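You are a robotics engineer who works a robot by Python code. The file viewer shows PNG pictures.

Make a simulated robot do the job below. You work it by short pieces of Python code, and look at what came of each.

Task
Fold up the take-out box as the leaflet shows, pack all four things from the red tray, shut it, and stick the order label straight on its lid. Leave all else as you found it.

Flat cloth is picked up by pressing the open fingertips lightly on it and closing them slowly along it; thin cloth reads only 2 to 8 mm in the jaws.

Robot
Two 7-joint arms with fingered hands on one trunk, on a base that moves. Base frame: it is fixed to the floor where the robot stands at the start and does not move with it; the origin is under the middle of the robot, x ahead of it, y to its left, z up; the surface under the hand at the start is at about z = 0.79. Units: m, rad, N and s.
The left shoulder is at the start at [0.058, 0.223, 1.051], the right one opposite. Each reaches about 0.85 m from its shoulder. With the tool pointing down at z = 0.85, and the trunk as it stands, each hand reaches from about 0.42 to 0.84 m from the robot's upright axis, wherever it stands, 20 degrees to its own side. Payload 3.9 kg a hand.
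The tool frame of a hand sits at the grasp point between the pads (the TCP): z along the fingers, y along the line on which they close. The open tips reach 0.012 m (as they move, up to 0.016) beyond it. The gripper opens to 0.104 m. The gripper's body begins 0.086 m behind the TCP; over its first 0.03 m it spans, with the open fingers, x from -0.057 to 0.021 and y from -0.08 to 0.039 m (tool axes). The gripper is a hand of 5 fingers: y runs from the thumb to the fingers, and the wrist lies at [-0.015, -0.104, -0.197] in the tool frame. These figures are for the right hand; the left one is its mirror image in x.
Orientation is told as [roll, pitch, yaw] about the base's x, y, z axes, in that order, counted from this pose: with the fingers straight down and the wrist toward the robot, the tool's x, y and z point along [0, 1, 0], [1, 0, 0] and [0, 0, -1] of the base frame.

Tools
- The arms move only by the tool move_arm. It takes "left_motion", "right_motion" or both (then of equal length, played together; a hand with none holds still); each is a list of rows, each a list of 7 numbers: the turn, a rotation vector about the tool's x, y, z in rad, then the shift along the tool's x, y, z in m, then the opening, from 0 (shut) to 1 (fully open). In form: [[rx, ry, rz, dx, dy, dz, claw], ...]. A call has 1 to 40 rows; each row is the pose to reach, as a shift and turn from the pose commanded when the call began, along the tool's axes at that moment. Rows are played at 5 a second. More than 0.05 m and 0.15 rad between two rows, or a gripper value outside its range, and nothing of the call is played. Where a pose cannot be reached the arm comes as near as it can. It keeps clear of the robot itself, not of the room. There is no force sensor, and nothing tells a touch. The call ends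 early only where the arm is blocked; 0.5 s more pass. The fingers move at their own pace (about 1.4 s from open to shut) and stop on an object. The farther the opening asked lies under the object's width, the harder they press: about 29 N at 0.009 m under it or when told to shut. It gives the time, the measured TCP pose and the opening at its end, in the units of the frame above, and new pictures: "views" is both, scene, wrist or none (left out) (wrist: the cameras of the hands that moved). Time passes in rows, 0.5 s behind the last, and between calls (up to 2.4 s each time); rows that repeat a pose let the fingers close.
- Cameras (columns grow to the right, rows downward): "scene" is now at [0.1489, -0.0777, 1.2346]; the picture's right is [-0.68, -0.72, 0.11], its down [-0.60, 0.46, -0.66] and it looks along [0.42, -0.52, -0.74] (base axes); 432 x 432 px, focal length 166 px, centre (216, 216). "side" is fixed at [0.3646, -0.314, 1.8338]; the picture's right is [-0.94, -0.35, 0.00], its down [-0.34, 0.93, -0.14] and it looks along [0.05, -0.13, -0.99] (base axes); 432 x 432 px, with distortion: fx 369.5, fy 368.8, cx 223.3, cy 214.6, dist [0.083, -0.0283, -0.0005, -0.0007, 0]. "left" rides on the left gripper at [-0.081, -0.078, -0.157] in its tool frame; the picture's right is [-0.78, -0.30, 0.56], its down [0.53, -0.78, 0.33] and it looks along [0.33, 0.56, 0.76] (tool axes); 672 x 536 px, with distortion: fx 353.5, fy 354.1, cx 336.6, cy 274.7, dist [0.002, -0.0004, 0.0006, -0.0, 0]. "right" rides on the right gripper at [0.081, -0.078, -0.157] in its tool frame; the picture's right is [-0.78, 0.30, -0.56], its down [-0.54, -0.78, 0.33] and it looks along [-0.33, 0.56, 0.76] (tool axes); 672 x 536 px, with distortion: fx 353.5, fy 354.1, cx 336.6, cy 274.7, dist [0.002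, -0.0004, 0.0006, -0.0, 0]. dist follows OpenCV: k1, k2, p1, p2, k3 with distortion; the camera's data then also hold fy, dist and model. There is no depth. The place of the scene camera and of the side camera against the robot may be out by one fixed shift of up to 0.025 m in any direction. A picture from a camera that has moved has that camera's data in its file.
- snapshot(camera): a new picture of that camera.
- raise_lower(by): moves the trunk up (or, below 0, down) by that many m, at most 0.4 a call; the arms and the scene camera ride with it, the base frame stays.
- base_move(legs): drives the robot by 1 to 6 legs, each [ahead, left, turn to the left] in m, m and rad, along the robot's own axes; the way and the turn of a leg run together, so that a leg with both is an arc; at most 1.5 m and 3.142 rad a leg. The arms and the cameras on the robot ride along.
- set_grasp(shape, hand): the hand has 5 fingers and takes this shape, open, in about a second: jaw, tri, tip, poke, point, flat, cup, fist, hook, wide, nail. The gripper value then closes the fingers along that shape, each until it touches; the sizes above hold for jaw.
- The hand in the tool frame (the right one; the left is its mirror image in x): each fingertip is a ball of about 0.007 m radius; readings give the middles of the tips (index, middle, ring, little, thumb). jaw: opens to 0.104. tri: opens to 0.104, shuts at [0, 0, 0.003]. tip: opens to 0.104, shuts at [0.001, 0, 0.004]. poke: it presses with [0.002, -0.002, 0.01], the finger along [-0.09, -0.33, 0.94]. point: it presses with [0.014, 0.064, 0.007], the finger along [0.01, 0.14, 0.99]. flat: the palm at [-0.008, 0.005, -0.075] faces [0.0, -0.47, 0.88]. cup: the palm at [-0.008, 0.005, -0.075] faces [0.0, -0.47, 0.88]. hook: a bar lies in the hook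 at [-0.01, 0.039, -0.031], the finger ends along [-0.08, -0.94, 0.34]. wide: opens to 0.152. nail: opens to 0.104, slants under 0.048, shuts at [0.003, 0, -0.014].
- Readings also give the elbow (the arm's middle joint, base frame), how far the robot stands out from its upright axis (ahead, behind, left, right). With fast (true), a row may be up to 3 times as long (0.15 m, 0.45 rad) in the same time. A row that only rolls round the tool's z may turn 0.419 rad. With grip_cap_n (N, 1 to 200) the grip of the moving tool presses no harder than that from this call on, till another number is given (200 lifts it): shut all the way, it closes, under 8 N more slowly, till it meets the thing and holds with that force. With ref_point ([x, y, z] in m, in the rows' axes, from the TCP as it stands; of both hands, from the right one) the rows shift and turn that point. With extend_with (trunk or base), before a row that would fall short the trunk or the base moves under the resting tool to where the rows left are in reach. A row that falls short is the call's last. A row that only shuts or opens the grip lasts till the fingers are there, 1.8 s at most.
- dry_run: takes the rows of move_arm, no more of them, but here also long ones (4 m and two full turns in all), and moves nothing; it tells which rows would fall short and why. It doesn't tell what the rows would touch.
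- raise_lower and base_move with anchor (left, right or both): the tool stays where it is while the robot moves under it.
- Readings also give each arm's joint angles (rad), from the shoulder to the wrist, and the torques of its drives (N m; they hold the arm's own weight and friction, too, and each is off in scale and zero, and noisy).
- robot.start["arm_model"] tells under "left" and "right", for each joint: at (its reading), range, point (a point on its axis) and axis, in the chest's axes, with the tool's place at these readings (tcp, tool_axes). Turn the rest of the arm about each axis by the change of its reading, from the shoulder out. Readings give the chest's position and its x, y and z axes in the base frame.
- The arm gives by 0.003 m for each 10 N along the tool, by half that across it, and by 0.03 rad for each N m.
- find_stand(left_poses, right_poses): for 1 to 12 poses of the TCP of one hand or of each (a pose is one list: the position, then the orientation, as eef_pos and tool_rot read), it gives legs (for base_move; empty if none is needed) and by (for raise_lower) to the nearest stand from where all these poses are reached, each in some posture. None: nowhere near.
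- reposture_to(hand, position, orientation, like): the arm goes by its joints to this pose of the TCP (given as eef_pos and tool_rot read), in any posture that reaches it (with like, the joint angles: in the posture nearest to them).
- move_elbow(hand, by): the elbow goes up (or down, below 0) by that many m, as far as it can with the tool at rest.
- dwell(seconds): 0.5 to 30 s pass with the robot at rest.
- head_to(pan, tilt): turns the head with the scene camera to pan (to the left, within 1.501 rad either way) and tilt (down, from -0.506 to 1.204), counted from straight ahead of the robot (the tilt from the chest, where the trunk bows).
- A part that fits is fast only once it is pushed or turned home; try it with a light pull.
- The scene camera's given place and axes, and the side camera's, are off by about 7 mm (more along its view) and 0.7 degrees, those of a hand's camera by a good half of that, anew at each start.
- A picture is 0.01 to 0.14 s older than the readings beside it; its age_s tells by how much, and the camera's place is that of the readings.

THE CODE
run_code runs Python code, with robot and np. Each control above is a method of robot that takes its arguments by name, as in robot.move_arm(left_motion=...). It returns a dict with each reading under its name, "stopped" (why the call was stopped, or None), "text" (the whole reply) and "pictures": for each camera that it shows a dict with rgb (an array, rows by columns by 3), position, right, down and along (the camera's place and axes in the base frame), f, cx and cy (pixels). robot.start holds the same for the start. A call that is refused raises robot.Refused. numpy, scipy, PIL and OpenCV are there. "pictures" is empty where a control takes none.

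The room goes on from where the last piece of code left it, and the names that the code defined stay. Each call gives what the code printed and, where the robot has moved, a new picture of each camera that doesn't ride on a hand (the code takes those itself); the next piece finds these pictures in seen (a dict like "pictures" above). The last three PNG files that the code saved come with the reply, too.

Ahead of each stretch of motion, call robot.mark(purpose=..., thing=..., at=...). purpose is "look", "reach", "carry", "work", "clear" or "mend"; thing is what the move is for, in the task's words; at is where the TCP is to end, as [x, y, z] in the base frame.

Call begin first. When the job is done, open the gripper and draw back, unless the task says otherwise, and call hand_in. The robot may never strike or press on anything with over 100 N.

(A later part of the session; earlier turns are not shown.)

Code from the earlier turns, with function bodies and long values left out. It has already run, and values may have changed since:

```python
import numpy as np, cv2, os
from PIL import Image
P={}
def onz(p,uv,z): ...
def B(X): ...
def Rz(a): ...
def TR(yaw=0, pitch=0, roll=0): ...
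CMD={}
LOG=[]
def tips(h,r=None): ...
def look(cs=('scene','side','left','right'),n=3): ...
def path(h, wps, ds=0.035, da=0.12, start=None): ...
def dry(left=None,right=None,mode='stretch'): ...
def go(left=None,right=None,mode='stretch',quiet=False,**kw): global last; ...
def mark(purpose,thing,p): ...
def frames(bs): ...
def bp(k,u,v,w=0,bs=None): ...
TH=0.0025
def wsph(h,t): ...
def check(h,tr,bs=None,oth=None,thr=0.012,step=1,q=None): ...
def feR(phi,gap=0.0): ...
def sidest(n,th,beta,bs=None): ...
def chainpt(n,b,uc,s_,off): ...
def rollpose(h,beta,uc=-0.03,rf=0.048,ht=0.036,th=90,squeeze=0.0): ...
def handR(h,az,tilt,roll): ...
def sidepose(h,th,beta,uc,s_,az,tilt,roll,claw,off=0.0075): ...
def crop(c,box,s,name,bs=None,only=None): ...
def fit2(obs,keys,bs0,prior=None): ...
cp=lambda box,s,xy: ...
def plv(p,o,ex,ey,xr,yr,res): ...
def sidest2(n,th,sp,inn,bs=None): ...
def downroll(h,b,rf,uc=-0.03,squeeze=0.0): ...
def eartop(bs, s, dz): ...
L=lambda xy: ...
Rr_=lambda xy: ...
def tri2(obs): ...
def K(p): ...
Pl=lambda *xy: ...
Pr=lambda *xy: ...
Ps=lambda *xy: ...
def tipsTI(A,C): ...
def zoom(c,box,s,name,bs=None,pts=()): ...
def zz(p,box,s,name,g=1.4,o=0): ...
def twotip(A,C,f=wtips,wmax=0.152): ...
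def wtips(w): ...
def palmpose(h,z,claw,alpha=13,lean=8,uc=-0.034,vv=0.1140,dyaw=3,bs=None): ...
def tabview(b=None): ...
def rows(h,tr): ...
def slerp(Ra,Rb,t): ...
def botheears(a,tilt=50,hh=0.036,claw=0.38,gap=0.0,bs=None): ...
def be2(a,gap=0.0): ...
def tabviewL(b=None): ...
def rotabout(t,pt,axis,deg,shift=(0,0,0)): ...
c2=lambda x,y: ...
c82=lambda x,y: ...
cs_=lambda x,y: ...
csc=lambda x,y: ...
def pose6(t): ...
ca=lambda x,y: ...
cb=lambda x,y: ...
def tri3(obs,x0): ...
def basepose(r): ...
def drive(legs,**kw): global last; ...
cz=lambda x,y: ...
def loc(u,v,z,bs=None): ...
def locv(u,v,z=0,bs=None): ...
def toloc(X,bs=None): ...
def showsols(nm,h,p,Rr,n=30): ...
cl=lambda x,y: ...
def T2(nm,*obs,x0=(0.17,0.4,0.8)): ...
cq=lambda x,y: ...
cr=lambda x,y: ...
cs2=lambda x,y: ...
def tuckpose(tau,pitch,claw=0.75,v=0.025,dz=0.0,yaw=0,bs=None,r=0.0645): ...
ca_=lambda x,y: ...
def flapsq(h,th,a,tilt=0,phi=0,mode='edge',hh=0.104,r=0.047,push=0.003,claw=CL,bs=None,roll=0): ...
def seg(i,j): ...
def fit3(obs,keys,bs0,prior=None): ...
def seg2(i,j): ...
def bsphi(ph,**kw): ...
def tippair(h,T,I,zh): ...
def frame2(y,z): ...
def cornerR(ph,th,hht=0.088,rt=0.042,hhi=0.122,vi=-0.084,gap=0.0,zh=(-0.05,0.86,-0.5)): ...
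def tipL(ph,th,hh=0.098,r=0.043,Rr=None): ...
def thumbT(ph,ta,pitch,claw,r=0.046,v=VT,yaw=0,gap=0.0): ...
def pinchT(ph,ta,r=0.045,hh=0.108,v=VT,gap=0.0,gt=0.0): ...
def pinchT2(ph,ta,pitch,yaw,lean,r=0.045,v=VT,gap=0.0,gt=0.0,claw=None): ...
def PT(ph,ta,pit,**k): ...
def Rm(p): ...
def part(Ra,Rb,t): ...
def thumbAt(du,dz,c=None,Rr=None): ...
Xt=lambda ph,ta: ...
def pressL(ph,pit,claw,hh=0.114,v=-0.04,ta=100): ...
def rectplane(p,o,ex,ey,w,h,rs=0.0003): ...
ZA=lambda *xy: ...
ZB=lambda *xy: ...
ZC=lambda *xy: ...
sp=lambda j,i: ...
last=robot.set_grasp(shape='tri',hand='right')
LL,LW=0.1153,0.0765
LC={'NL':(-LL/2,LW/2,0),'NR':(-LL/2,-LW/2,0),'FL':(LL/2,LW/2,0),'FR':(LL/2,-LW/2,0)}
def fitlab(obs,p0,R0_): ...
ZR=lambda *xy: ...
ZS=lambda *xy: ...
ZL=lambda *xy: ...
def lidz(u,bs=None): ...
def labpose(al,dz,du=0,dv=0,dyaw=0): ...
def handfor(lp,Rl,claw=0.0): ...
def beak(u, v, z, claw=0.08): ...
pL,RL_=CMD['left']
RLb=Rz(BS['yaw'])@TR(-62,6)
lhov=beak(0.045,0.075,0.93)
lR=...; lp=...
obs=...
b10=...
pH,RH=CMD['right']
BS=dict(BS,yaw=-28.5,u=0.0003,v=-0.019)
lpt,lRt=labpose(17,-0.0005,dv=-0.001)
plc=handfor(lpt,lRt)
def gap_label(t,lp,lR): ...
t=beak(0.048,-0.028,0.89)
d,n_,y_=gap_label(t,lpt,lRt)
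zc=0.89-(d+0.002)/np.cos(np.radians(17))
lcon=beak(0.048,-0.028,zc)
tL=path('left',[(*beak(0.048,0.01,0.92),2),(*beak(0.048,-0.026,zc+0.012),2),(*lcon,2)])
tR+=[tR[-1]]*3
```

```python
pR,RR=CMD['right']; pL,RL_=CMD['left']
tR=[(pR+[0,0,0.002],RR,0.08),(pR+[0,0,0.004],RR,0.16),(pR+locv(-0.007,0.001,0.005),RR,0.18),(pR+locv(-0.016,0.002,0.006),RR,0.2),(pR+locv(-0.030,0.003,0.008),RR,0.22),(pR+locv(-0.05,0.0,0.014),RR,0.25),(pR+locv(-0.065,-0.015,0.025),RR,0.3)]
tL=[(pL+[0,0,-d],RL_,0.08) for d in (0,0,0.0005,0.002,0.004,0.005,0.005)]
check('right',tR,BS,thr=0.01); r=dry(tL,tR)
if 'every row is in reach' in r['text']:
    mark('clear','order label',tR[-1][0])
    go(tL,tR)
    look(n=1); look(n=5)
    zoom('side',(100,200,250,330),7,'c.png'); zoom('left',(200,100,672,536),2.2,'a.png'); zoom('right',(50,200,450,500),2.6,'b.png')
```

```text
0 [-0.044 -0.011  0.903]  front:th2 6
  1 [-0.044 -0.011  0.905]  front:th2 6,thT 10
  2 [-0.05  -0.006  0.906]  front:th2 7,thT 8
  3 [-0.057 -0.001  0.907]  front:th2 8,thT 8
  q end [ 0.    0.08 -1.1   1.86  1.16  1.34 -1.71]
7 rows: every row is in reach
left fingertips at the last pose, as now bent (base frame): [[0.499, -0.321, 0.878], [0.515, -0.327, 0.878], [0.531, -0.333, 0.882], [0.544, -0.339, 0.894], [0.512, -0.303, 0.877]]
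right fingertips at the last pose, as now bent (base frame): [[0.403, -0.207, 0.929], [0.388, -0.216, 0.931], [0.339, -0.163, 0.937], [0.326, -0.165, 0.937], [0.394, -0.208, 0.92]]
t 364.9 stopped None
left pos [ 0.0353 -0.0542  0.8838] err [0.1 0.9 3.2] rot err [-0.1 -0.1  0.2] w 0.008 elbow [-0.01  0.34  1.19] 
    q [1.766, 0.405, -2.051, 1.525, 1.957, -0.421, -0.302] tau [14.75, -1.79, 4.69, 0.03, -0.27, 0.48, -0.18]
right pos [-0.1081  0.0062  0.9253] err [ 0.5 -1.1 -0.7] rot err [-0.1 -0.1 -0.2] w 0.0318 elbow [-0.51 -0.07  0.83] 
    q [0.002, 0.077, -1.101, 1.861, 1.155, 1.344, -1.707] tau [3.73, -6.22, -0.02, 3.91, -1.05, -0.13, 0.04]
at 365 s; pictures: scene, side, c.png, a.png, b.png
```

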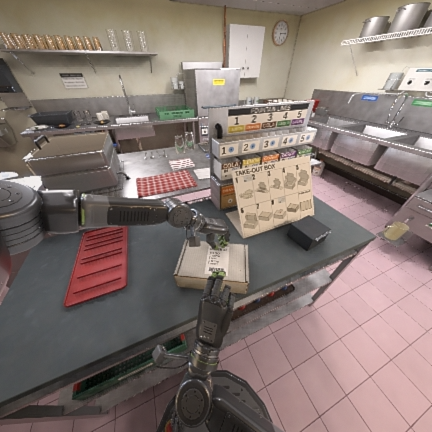

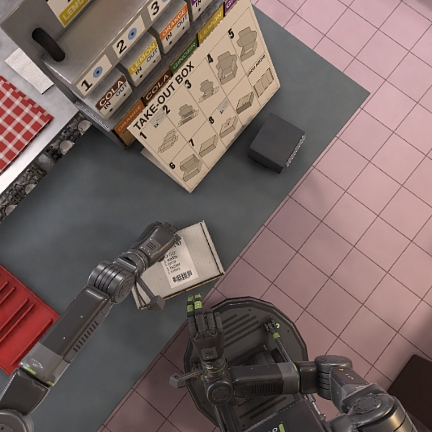

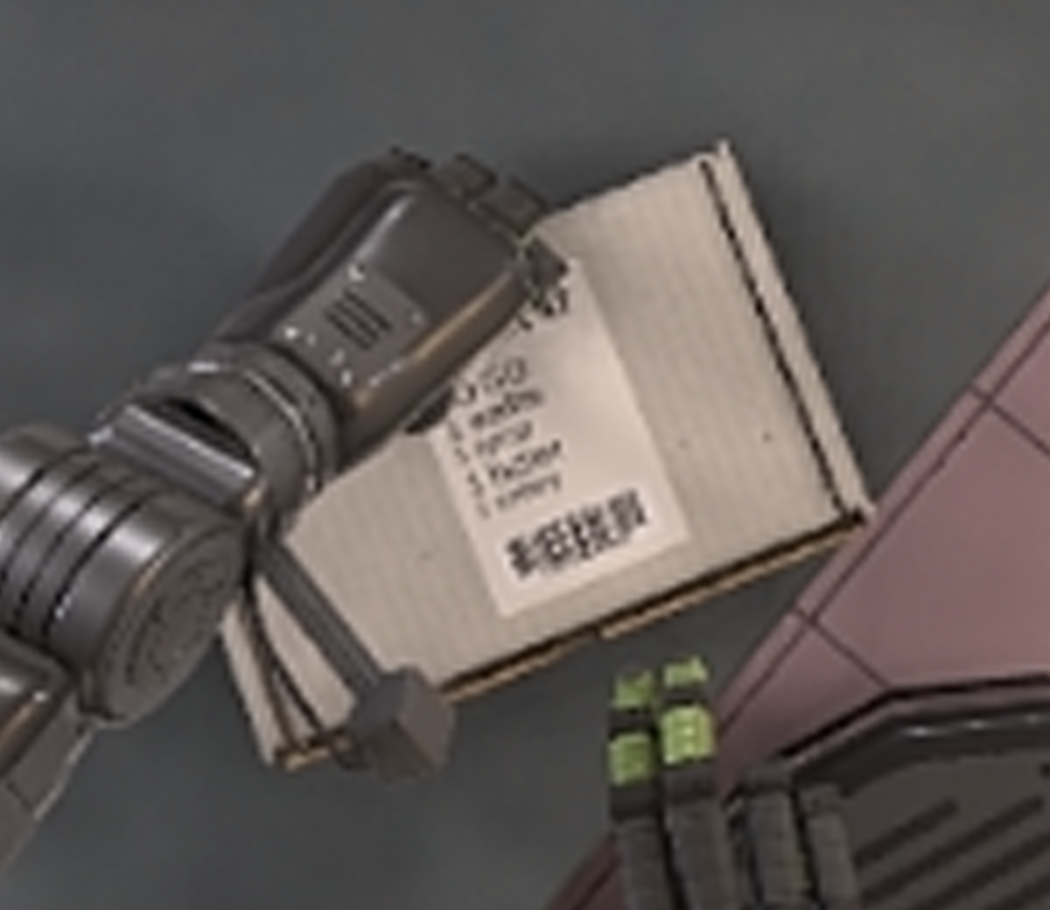

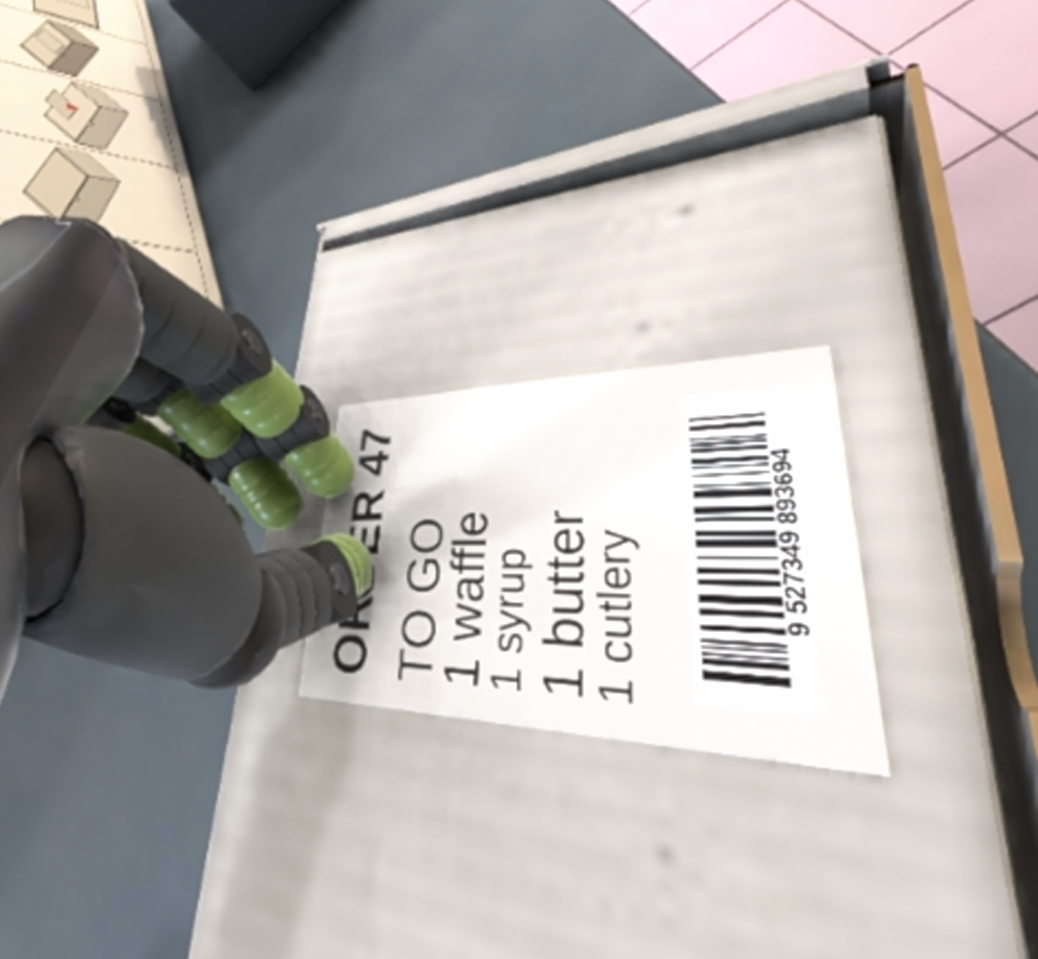

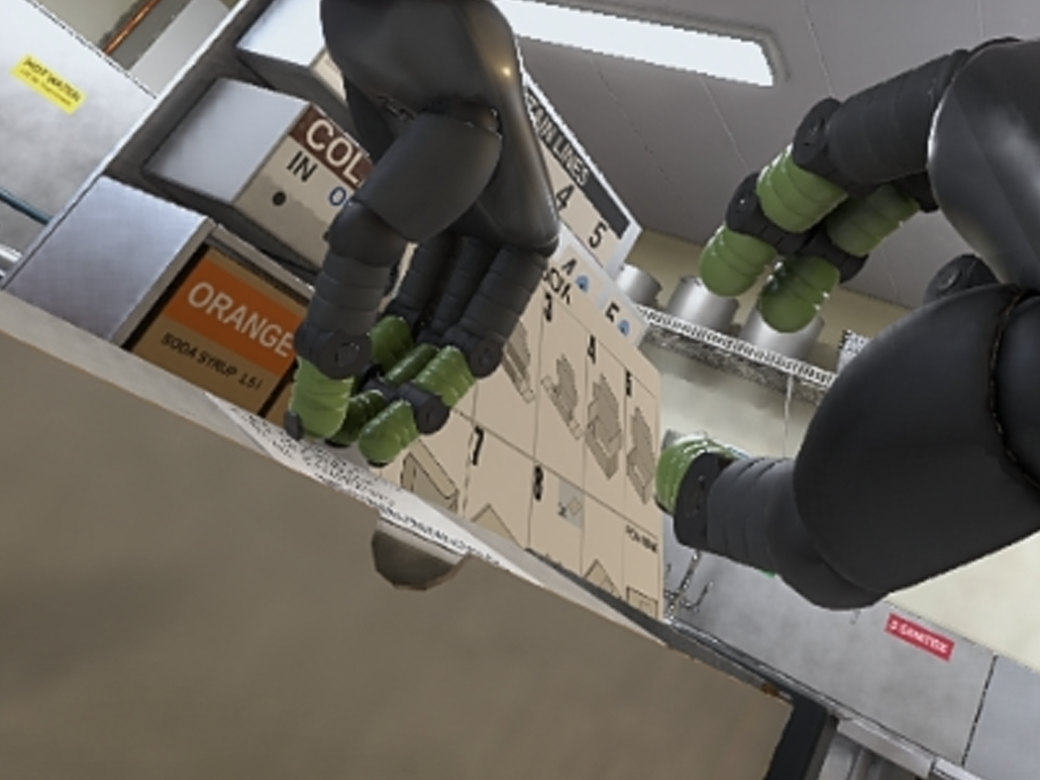

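```python
ZL=lambda *xy:cp(np.array([200,100]),2.2,xy)
def onlid(c,xy):
    Rl,tl=frames(BS)['lid']; n=Rl[:,2]; p0=tl-TH*n
    a=B(onz(P[c],np.array([xy]),0.87)[0]); o=B(P[c]['position']); d=a-o
    return toloc(o+d*((p0-o)@n)/(d@n))
pts_={k:onlid('left',ZL(*v)) for k,v in dict(FL=(301,697),FR=(339,407),NR=(830,346),NL=(890,777),lBR=(323,251),lFR=(880,116),lF=(1025,958),lB=(189,958)).items()}
for k,v in pts_.items(): print(k,np.round(v,4))
ang=lambda a,b:np.degrees(np.arctan2(*(pts_[a]-pts_[b])[1::-1]))
print('label long',ang('FL','NL'),ang('FR','NR'),'lid side',ang('lBR','lFR'))
print('label short',ang('FL','FR')-90,ang('NL','NR')-90,'lid back/front',ang('lB','lBR')-90,ang('lF','lFR')-90)
print(np.round(toloc(tips('left')),4))
```

```text
FL [0.0535 0.0255 0.8712]
FR [ 0.0558 -0.0497  0.8713]
NR [-0.0574 -0.0535  0.8654]
NL [-0.0588  0.0232  0.8653]
lBR [ 0.0712 -0.1048  0.8721]
lFR [-0.0708 -0.1074  0.8647]
lF [-0.0716  0.0436  0.8646]
lB [0.0723 0.0824 0.8722]
label long 1.1730494522578323 1.9238912051654093 lid side 1.0868899993916985
label short 1.7667141357472644 1.0375482661352322 lid back/front -0.3403801312357331 0.2884200268366044
[[ 0.0481 -0.0265  0.8806]
 [ 0.063  -0.0196  0.8812]
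 [ 0.0776 -0.0112  0.8853]
 [ 0.0905 -0.0049  0.8974]
 [ 0.0422 -0.0026  0.8795]]
at 365 s; pictures: none, as the robot has not moved
```

```python
def prs(u,v,off): return beak(u,v,lidz(u)+off)
tL=path('left',[(*prs(0.048,-0.028,0.006),2),(*prs(0.040,-0.028,0.018),1),(*prs(0.008,-0.027,0.018),1),(*prs(0.002,-0.027,0.011),1),(*prs(0.002,-0.027,0.006),1),(*prs(0.002,-0.027,0.006),2),
    (*prs(-0.004,-0.027,0.018),1),(*prs(-0.032,-0.027,0.018),1),(*prs(-0.037,-0.027,0.011),1),(*prs(-0.037,-0.027,0.006),1),(*prs(-0.037,-0.027,0.006),2)])
pR,RR=CMD['right']
Rend=TR(-15,70)
tR=path('right',[(np.array([-0.16,-0.10,0.95]),part(RR,Rend,0.4),0.7,4),(np.array([-0.19,-0.24,0.97]),Rend,1.0,5)]); tR+=[tR[-1]]*(len(tL)-len(tR))
check('left',tL,BS,tR,thr=0.0); check('right',tR[:9],BS,tL,thr=0.03); r=dry(tL,tR)
if 'every row is in reach' in r['text']:
    mark('work','order label',tL[-1][0]); ref0=last
    go(tL,tR)
    look(n=1); look(n=5)
    zoom('side',(100,200,250,330),7,'c.png'); zoom('left',(100,100,672,536),1.8,'a.png'); zoom('right',(0,0,672,536),1.5,'b.png')
    print(np.round(toloc(tips('left')),4))
```

```text
0 [ 0.035 -0.055  0.88 ]  lid:midT -2,thT -2,indT 0
  1 [ 0.035 -0.055  0.879]  lid:thT -3,midT -2,indT -1
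  5 [-0.005 -0.032  0.877]  lid:thT -3,midT -2,indT -1
  6 [-0.005 -0.032  0.877]  lid:thT -3,midT -2,indT -1
  7 [-0.005 -0.032  0.877]  lid:thT -3,midT -2,indT -1
  11 [-0.039 -0.014  0.875]  lid:thT -3,midT -2,indT -1
  12 [-0.039 -0.014  0.875]  lid:thT -3,midT -2,indT -1
  13 [-0.039 -0.014  0.875]  lid:thT -3,midT -2,indT -1
  q end [ 1.89  0.46 -2.22  1.88  1.35 -0.27  0.39]
  q end [-0.21  1.39 -0.69  2.38  1.68  1.18 -0.91]
14 rows: every row is in reach
left fingertips at the last pose, as now bent (base frame): [[0.443, -0.257, 0.872], [0.459, -0.263, 0.872], [0.475, -0.269, 0.876], [0.488, -0.275, 0.888], [0.457, -0.237, 0.87]]
right fingertips at the last pose, as now bent (base frame): [[0.248, -0.411, 0.989], [0.238, -0.426, 0.99], [0.174, -0.402, 0.983], [0.163, -0.407, 0.984], [0.229, -0.409, 0.947]]
t 368.8 stopped None
left pos [-0.0405 -0.0163  0.882 ] err [-1.4 -2.7  7.3] rot err [-0.1 -0.1  0.2] w 0.006 elbow [-0.01  0.36  1.24] 
    q [1.958, 0.445, -2.265, 1.901, 1.361, -0.234, 0.426] tau [10.77, -2.88, 2.54, 0.62, -0.24, -0.12, -0.21]
right pos [-0.1915 -0.2412  0.9711] err [-1.5 -1.2  1.1] rot err [-0.1 -0.  -0.3] w 0.102 elbow [-0.62 -0.36  1.08] 
    q [-0.211, 1.401, -0.677, 2.402, 1.689, 1.189, -0.93] tau [4.45, 13.62, 3.67, 3.03, -0.75, 0.84, 0.0]
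[[-0.0366 -0.0294  0.8787]
 [-0.0217 -0.0225  0.8794]
 [-0.0071 -0.0141  0.8835]
 [ 0.0058 -0.0078  0.8957]
 [-0.0428 -0.0068  0.878 ]]
at 369 s; pictures: scene, side, c.png, a.png, b.png
```

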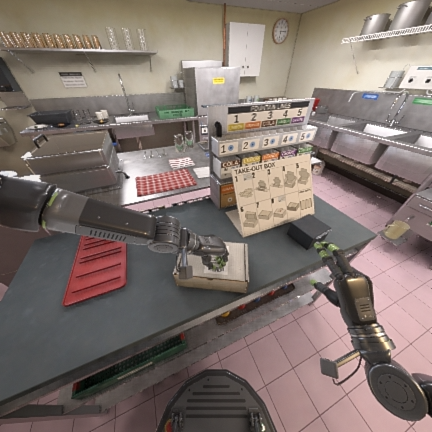

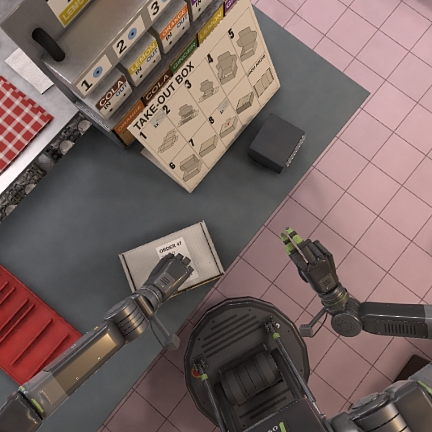

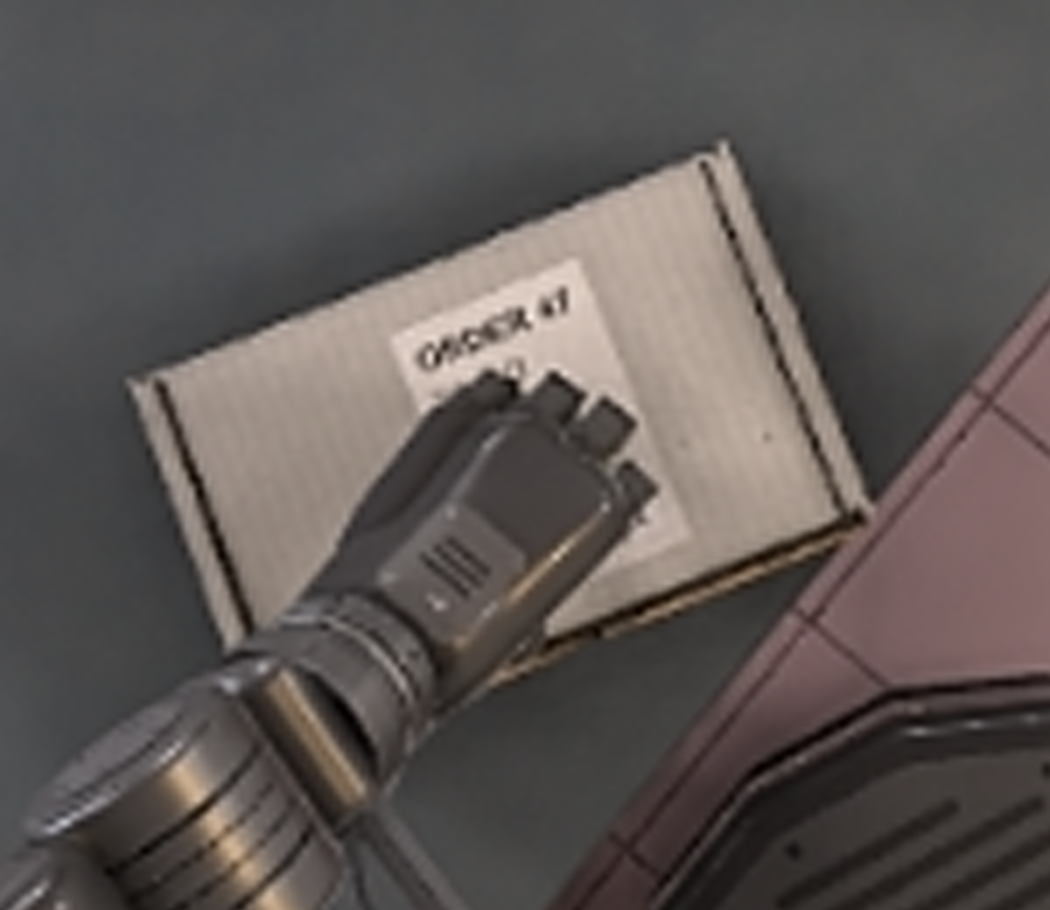

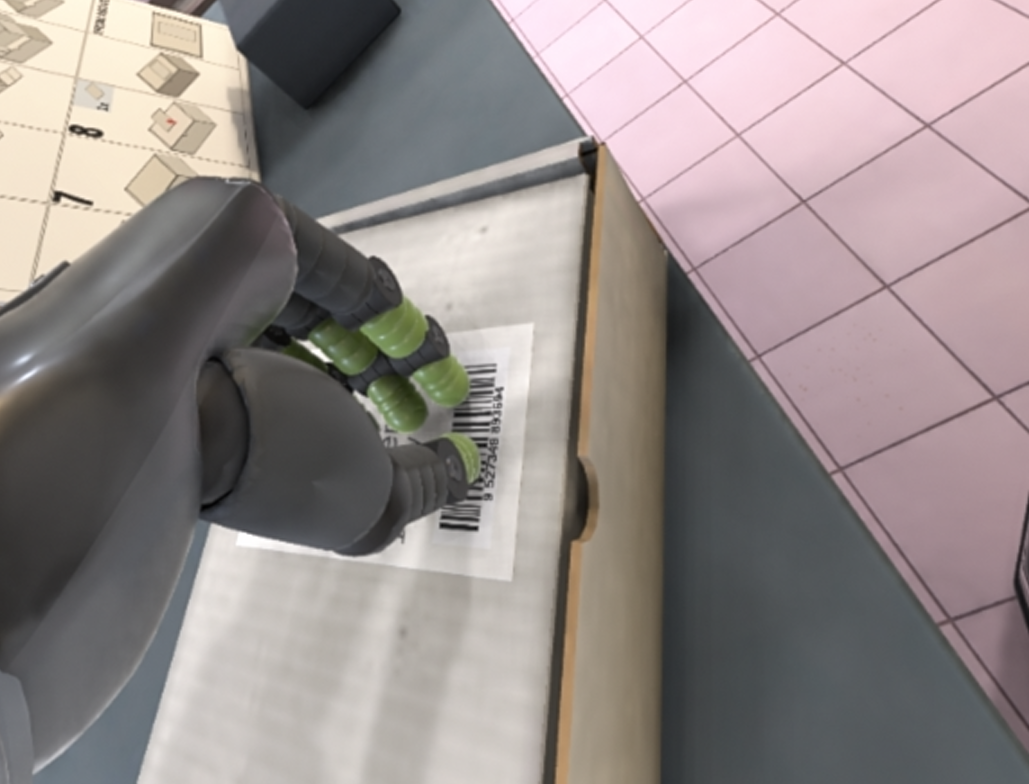

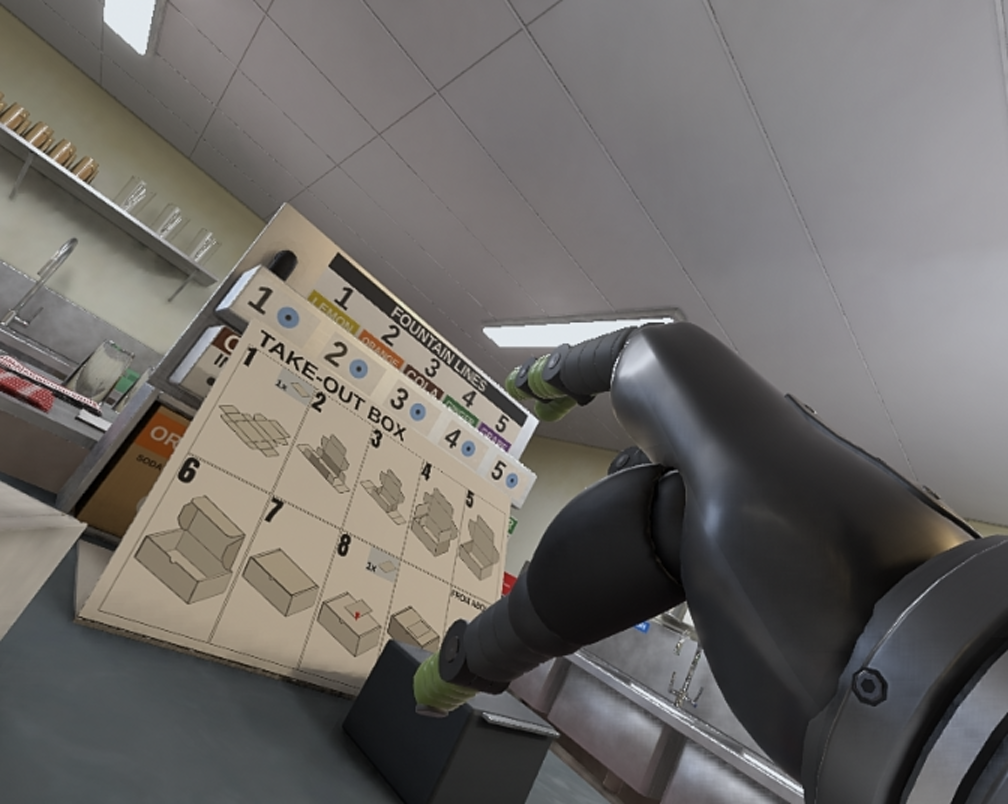

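```python
pL,RL_=CMD['left']
tL=path('left',[(pL+locv(0.001,0,0.004),RL_,0.08,1),(pL+locv(0.019,0,0.0045),RL_,0.08,5),(pL+locv(0.019,0,0.016),RL_,0.08,1)])
Rle=Rz(BS['yaw'])@TR(-35,30)
tL+=path('left',[(pL+locv(0.005,0.04,0.08),part(RL_,Rle,0.4),0.5,3),(np.array([-0.03,0.2,1.02]),Rle,1.0,5)],start=tL[-1])
check('left',tL[7:],BS,(*CMD['right'],1.0),thr=0.03); r=dry(tL)
if 'every row is in reach' in r['text']:
    mark('work','order label',tL[5][0]); go(tL[:7],quiet=True)
    mark('clear','take-out box',tL[-1][0]); go(tL[7:])
    look(n=1); look(n=8)
    zoom('side',(100,200,250,330),7,'c.png'); zoom('left',(0,0,672,536),1.5,'a.png'); zoom('scene',(150,210,280,320),7,'b.png')
```

```text
q end [ 2.02  1.64 -2.    2.51  1.19 -0.43  0.37]
15 rows: left hand would fall short: row 15 (row 15: joint 4 at its end (1 is at the shoulder); short by 0.007 m and 0.017 rad; the last pose is in reach with the trunk moved by 0.05 m; with extend_with the robot looks for a place from which the rows are in reach)
left fingertips at the last pose, as now bent (base frame): [[0.528, -0.063, 1.022], [0.545, -0.06, 1.022], [0.562, -0.057, 1.026], [0.575, -0.051, 1.037], [0.531, -0.042, 1.011]]
at 369 s; pictures: scene, side
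```

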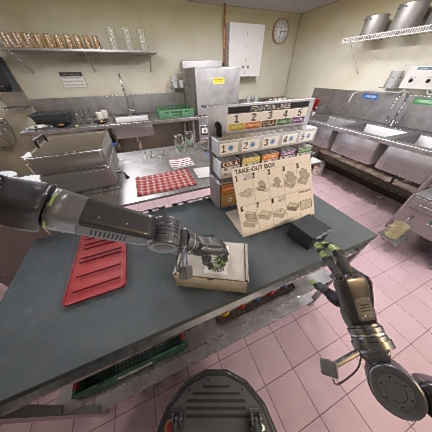

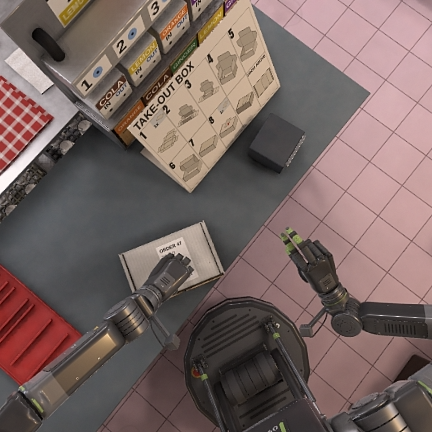

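```python
Rle=Rz(BS['yaw'])@TR(-45,25)
tL=tL[:7]+path('left',[(pL+locv(0.012,0.04,0.08),part(RL_,Rle,0.4),0.5,3),(np.array([0.03,0.17,1.01]),Rle,1.0,5)],start=tL[6])
check('left',tL[7:],BS,(*CMD['right'],1.0),thr=0.03); r=dry(tL)
if 'every row is in reach' in r['text']:
    mark('work','order label',tL[5][0]); go(tL[:7],quiet=True)
    mark('clear','take-out box',tL[-1][0]); go(tL[7:])
    look(n=1); look(n=8)
    zoom('side',(100,200,250,330),7,'c.png'); zoom('left',(0,0,672,536),1.5,'a.png'); zoom('scene',(150,210,280,320),7,'b.png')
```

```text
q end [ 2.16  1.34 -2.18  2.19  1.85 -0.36 -0.27]
15 rows: every row is in reach
left fingertips at the last pose, as now bent (base frame): [[0.572, -0.11, 1.011], [0.589, -0.111, 1.011], [0.606, -0.111, 1.015], [0.621, -0.108, 1.027], [0.58, -0.089, 1.002]]
t 374.3 stopped None
left pos [0.0297 0.171  1.0097] err [-0.3  1.  -0.3] rot err [ 0.1 -0.1 -0.3] w 0.1049 elbow [-0.14  0.62  1.17] 
    q [2.121, 1.374, -2.093, 2.196, 1.854, -0.412, -0.269] tau [7.9, -5.71, 6.41, 0.52, -0.14, 1.0, -0.09]
right pos [-0.1897 -0.2397  0.971 ] err [0.3 0.3 1. ] rot err [-0.2 -0.3 -0.3] w 0.1018 elbow [-0.62 -0.36  1.08] 
    q [-0.215, 1.428, -0.663, 2.428, 1.707, 1.201, -0.937] tau [3.91, 14.0, 3.45, 2.54, -0.86, 0.94, 0.04]
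at 374 s; pictures: scene, side, c.png, a.png, b.png
```

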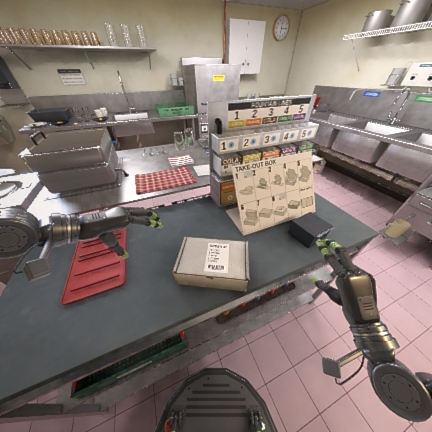

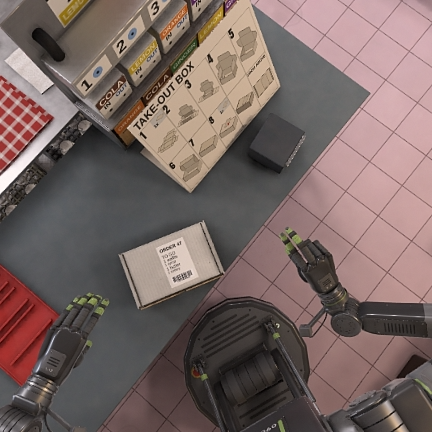

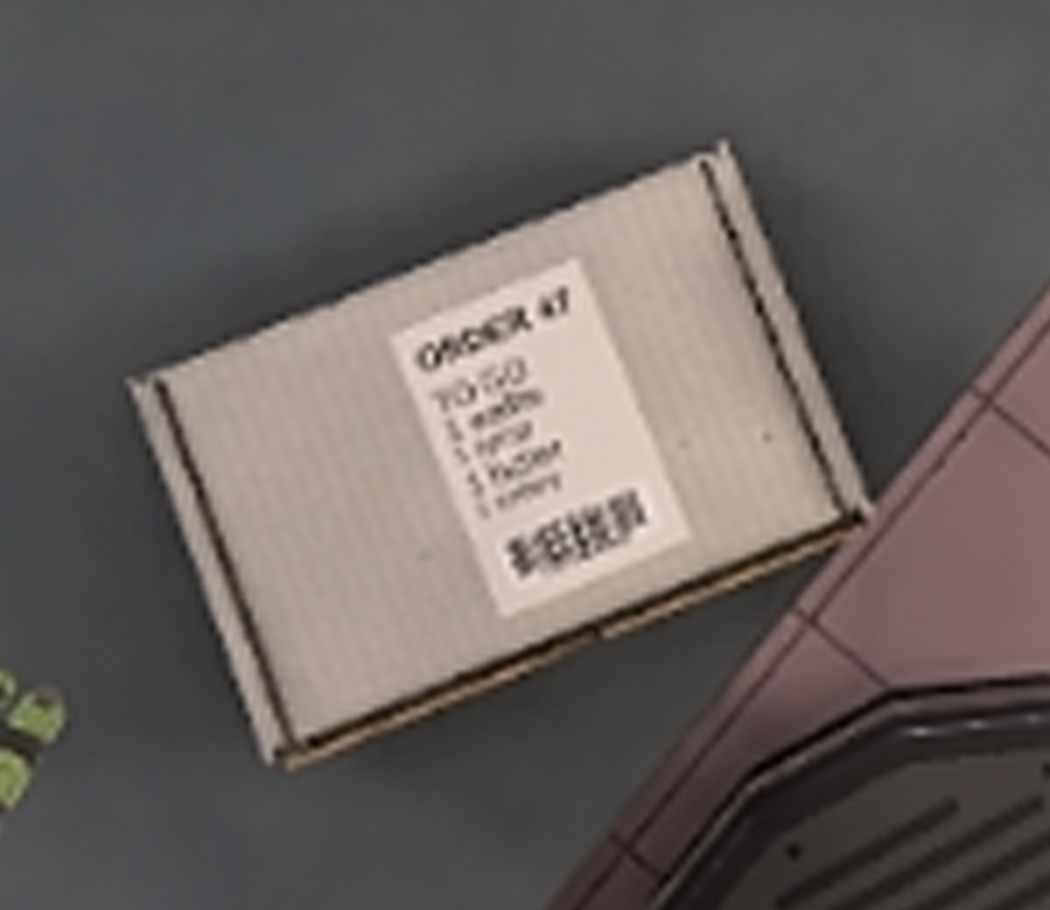

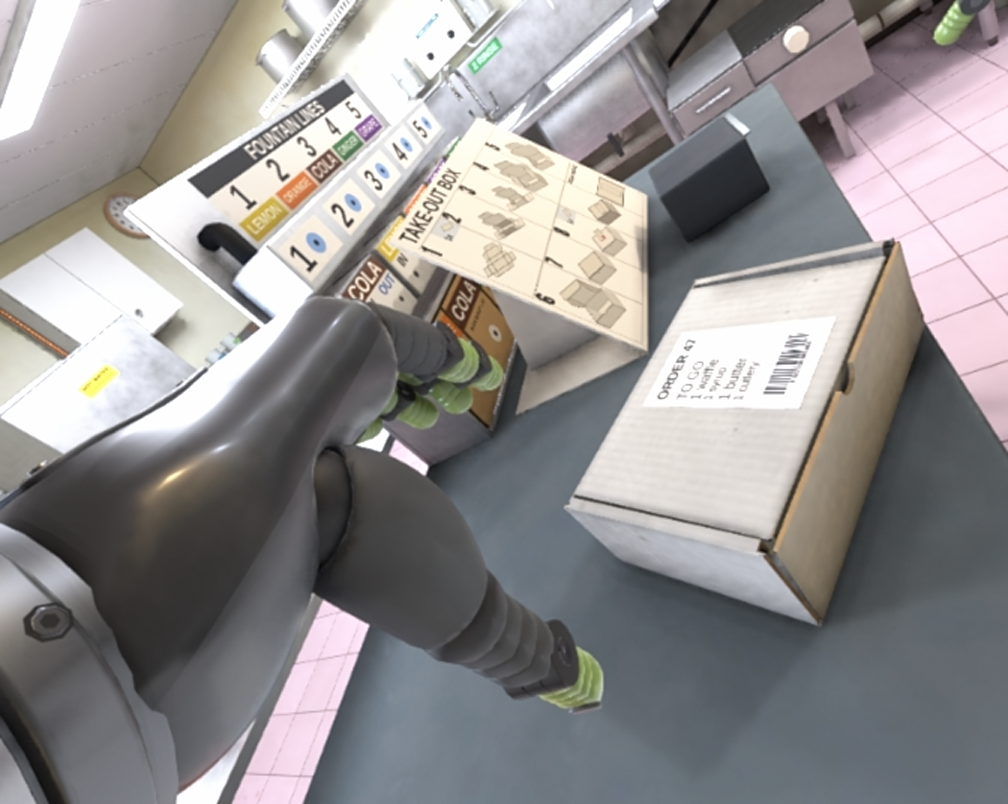

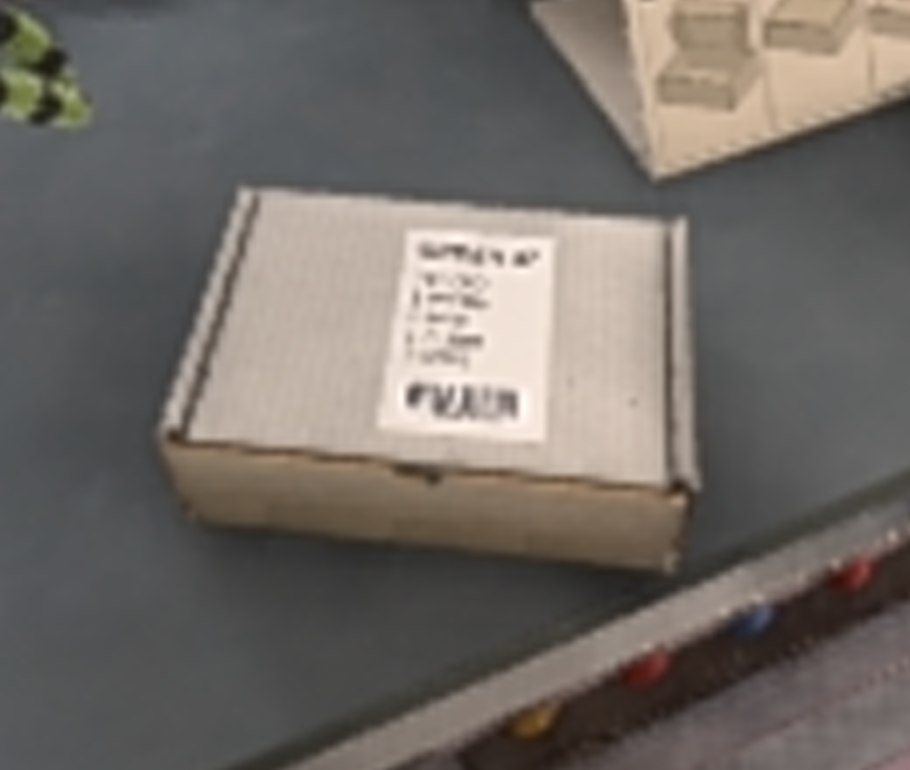

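```python
s0=[p for c,p in LOG if c=='side'][0]['rgb']; s1=P['side']['rgb']
up=lambda a:cv2.resize(np.asarray(a,np.uint8),None,fx=2,fy=2,interpolation=cv2.INTER_CUBIC)
Image.fromarray(np.hstack([up(s0),up(s1)])).save('a.png')
Image.fromarray(up((0.5*np.asarray(s0,float)+0.5*np.asarray(s1,float)))).save('b.png')
zoom('left',(360,140,640,430),3.6,'c.png')
print(np.round(loc(-0.0765,-0.119,0.79),4))
```

```text
[-0.1237 -0.0871  0.79  ]
at 374 s; pictures: a.png, b.png, c.png
```

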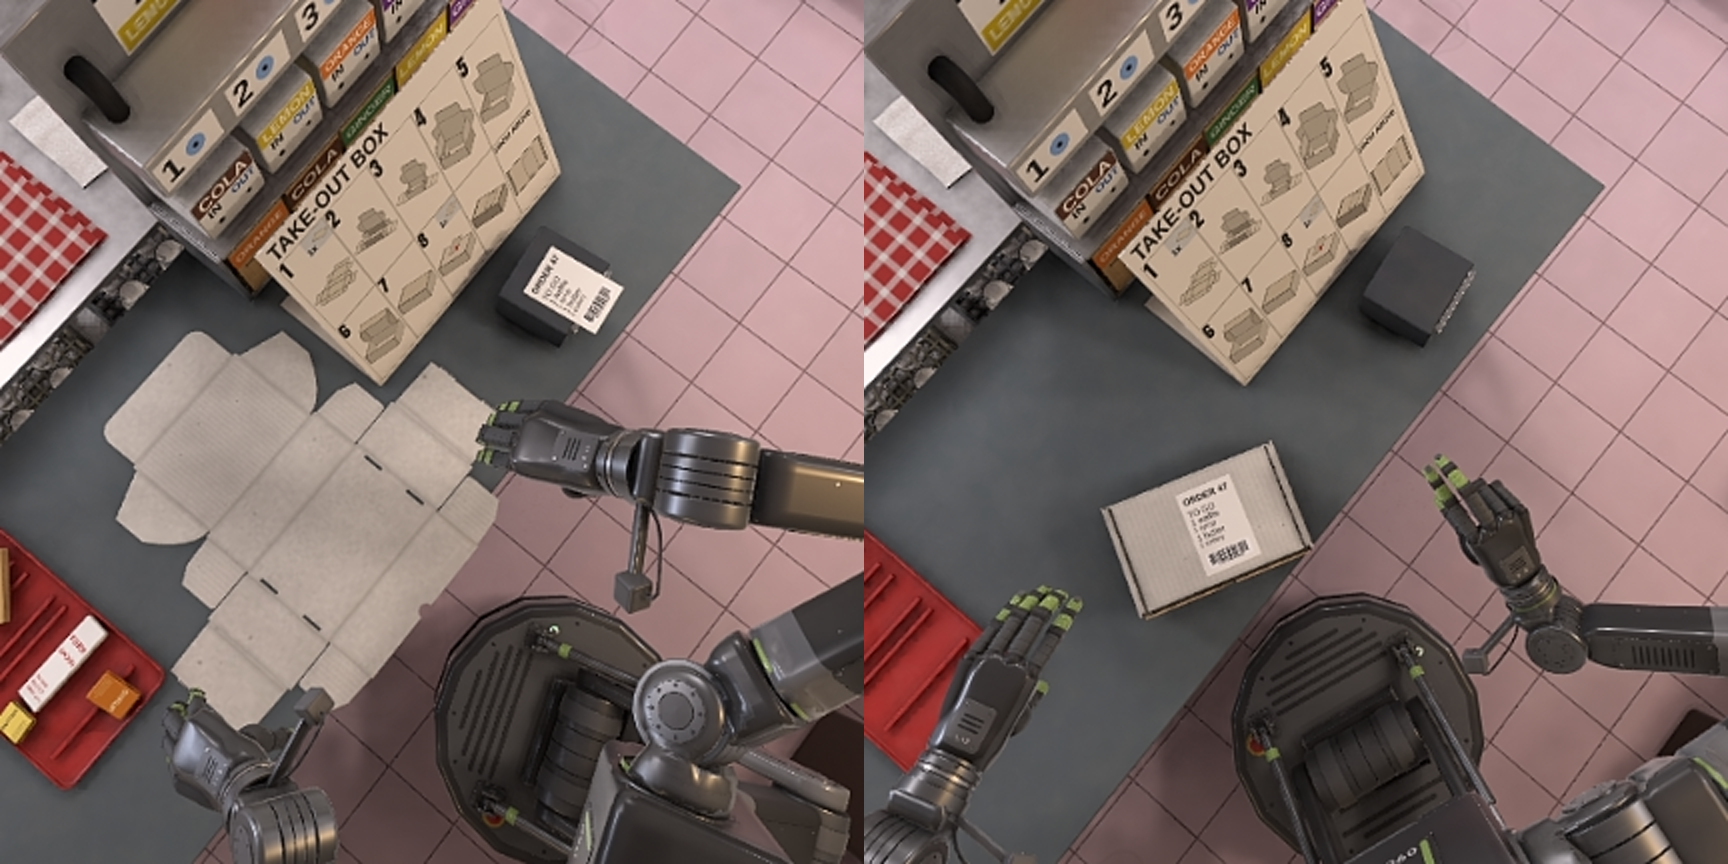

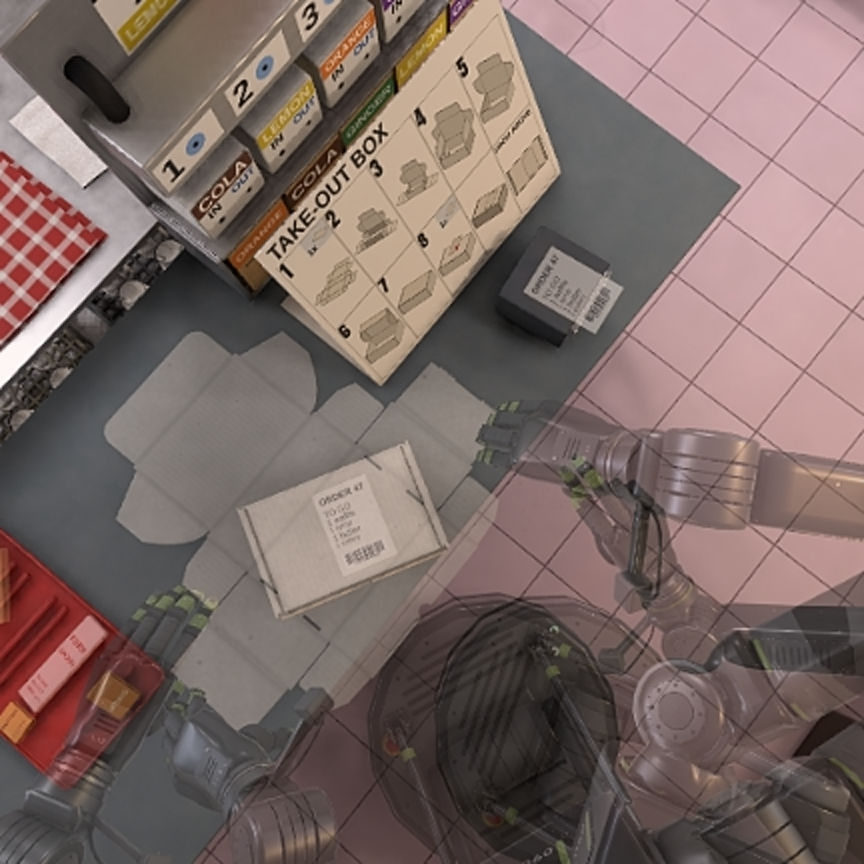

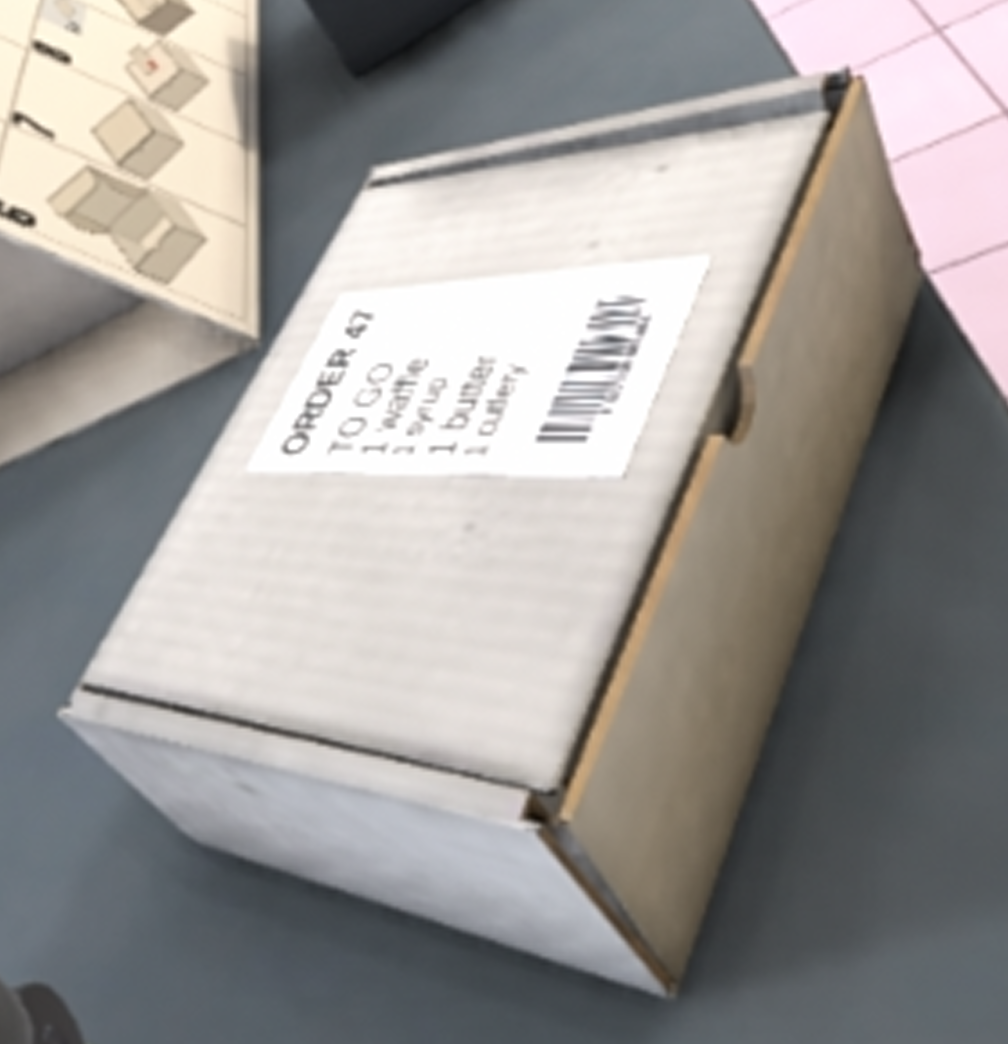

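Request:
hand_in()

```text
Handed in.
```

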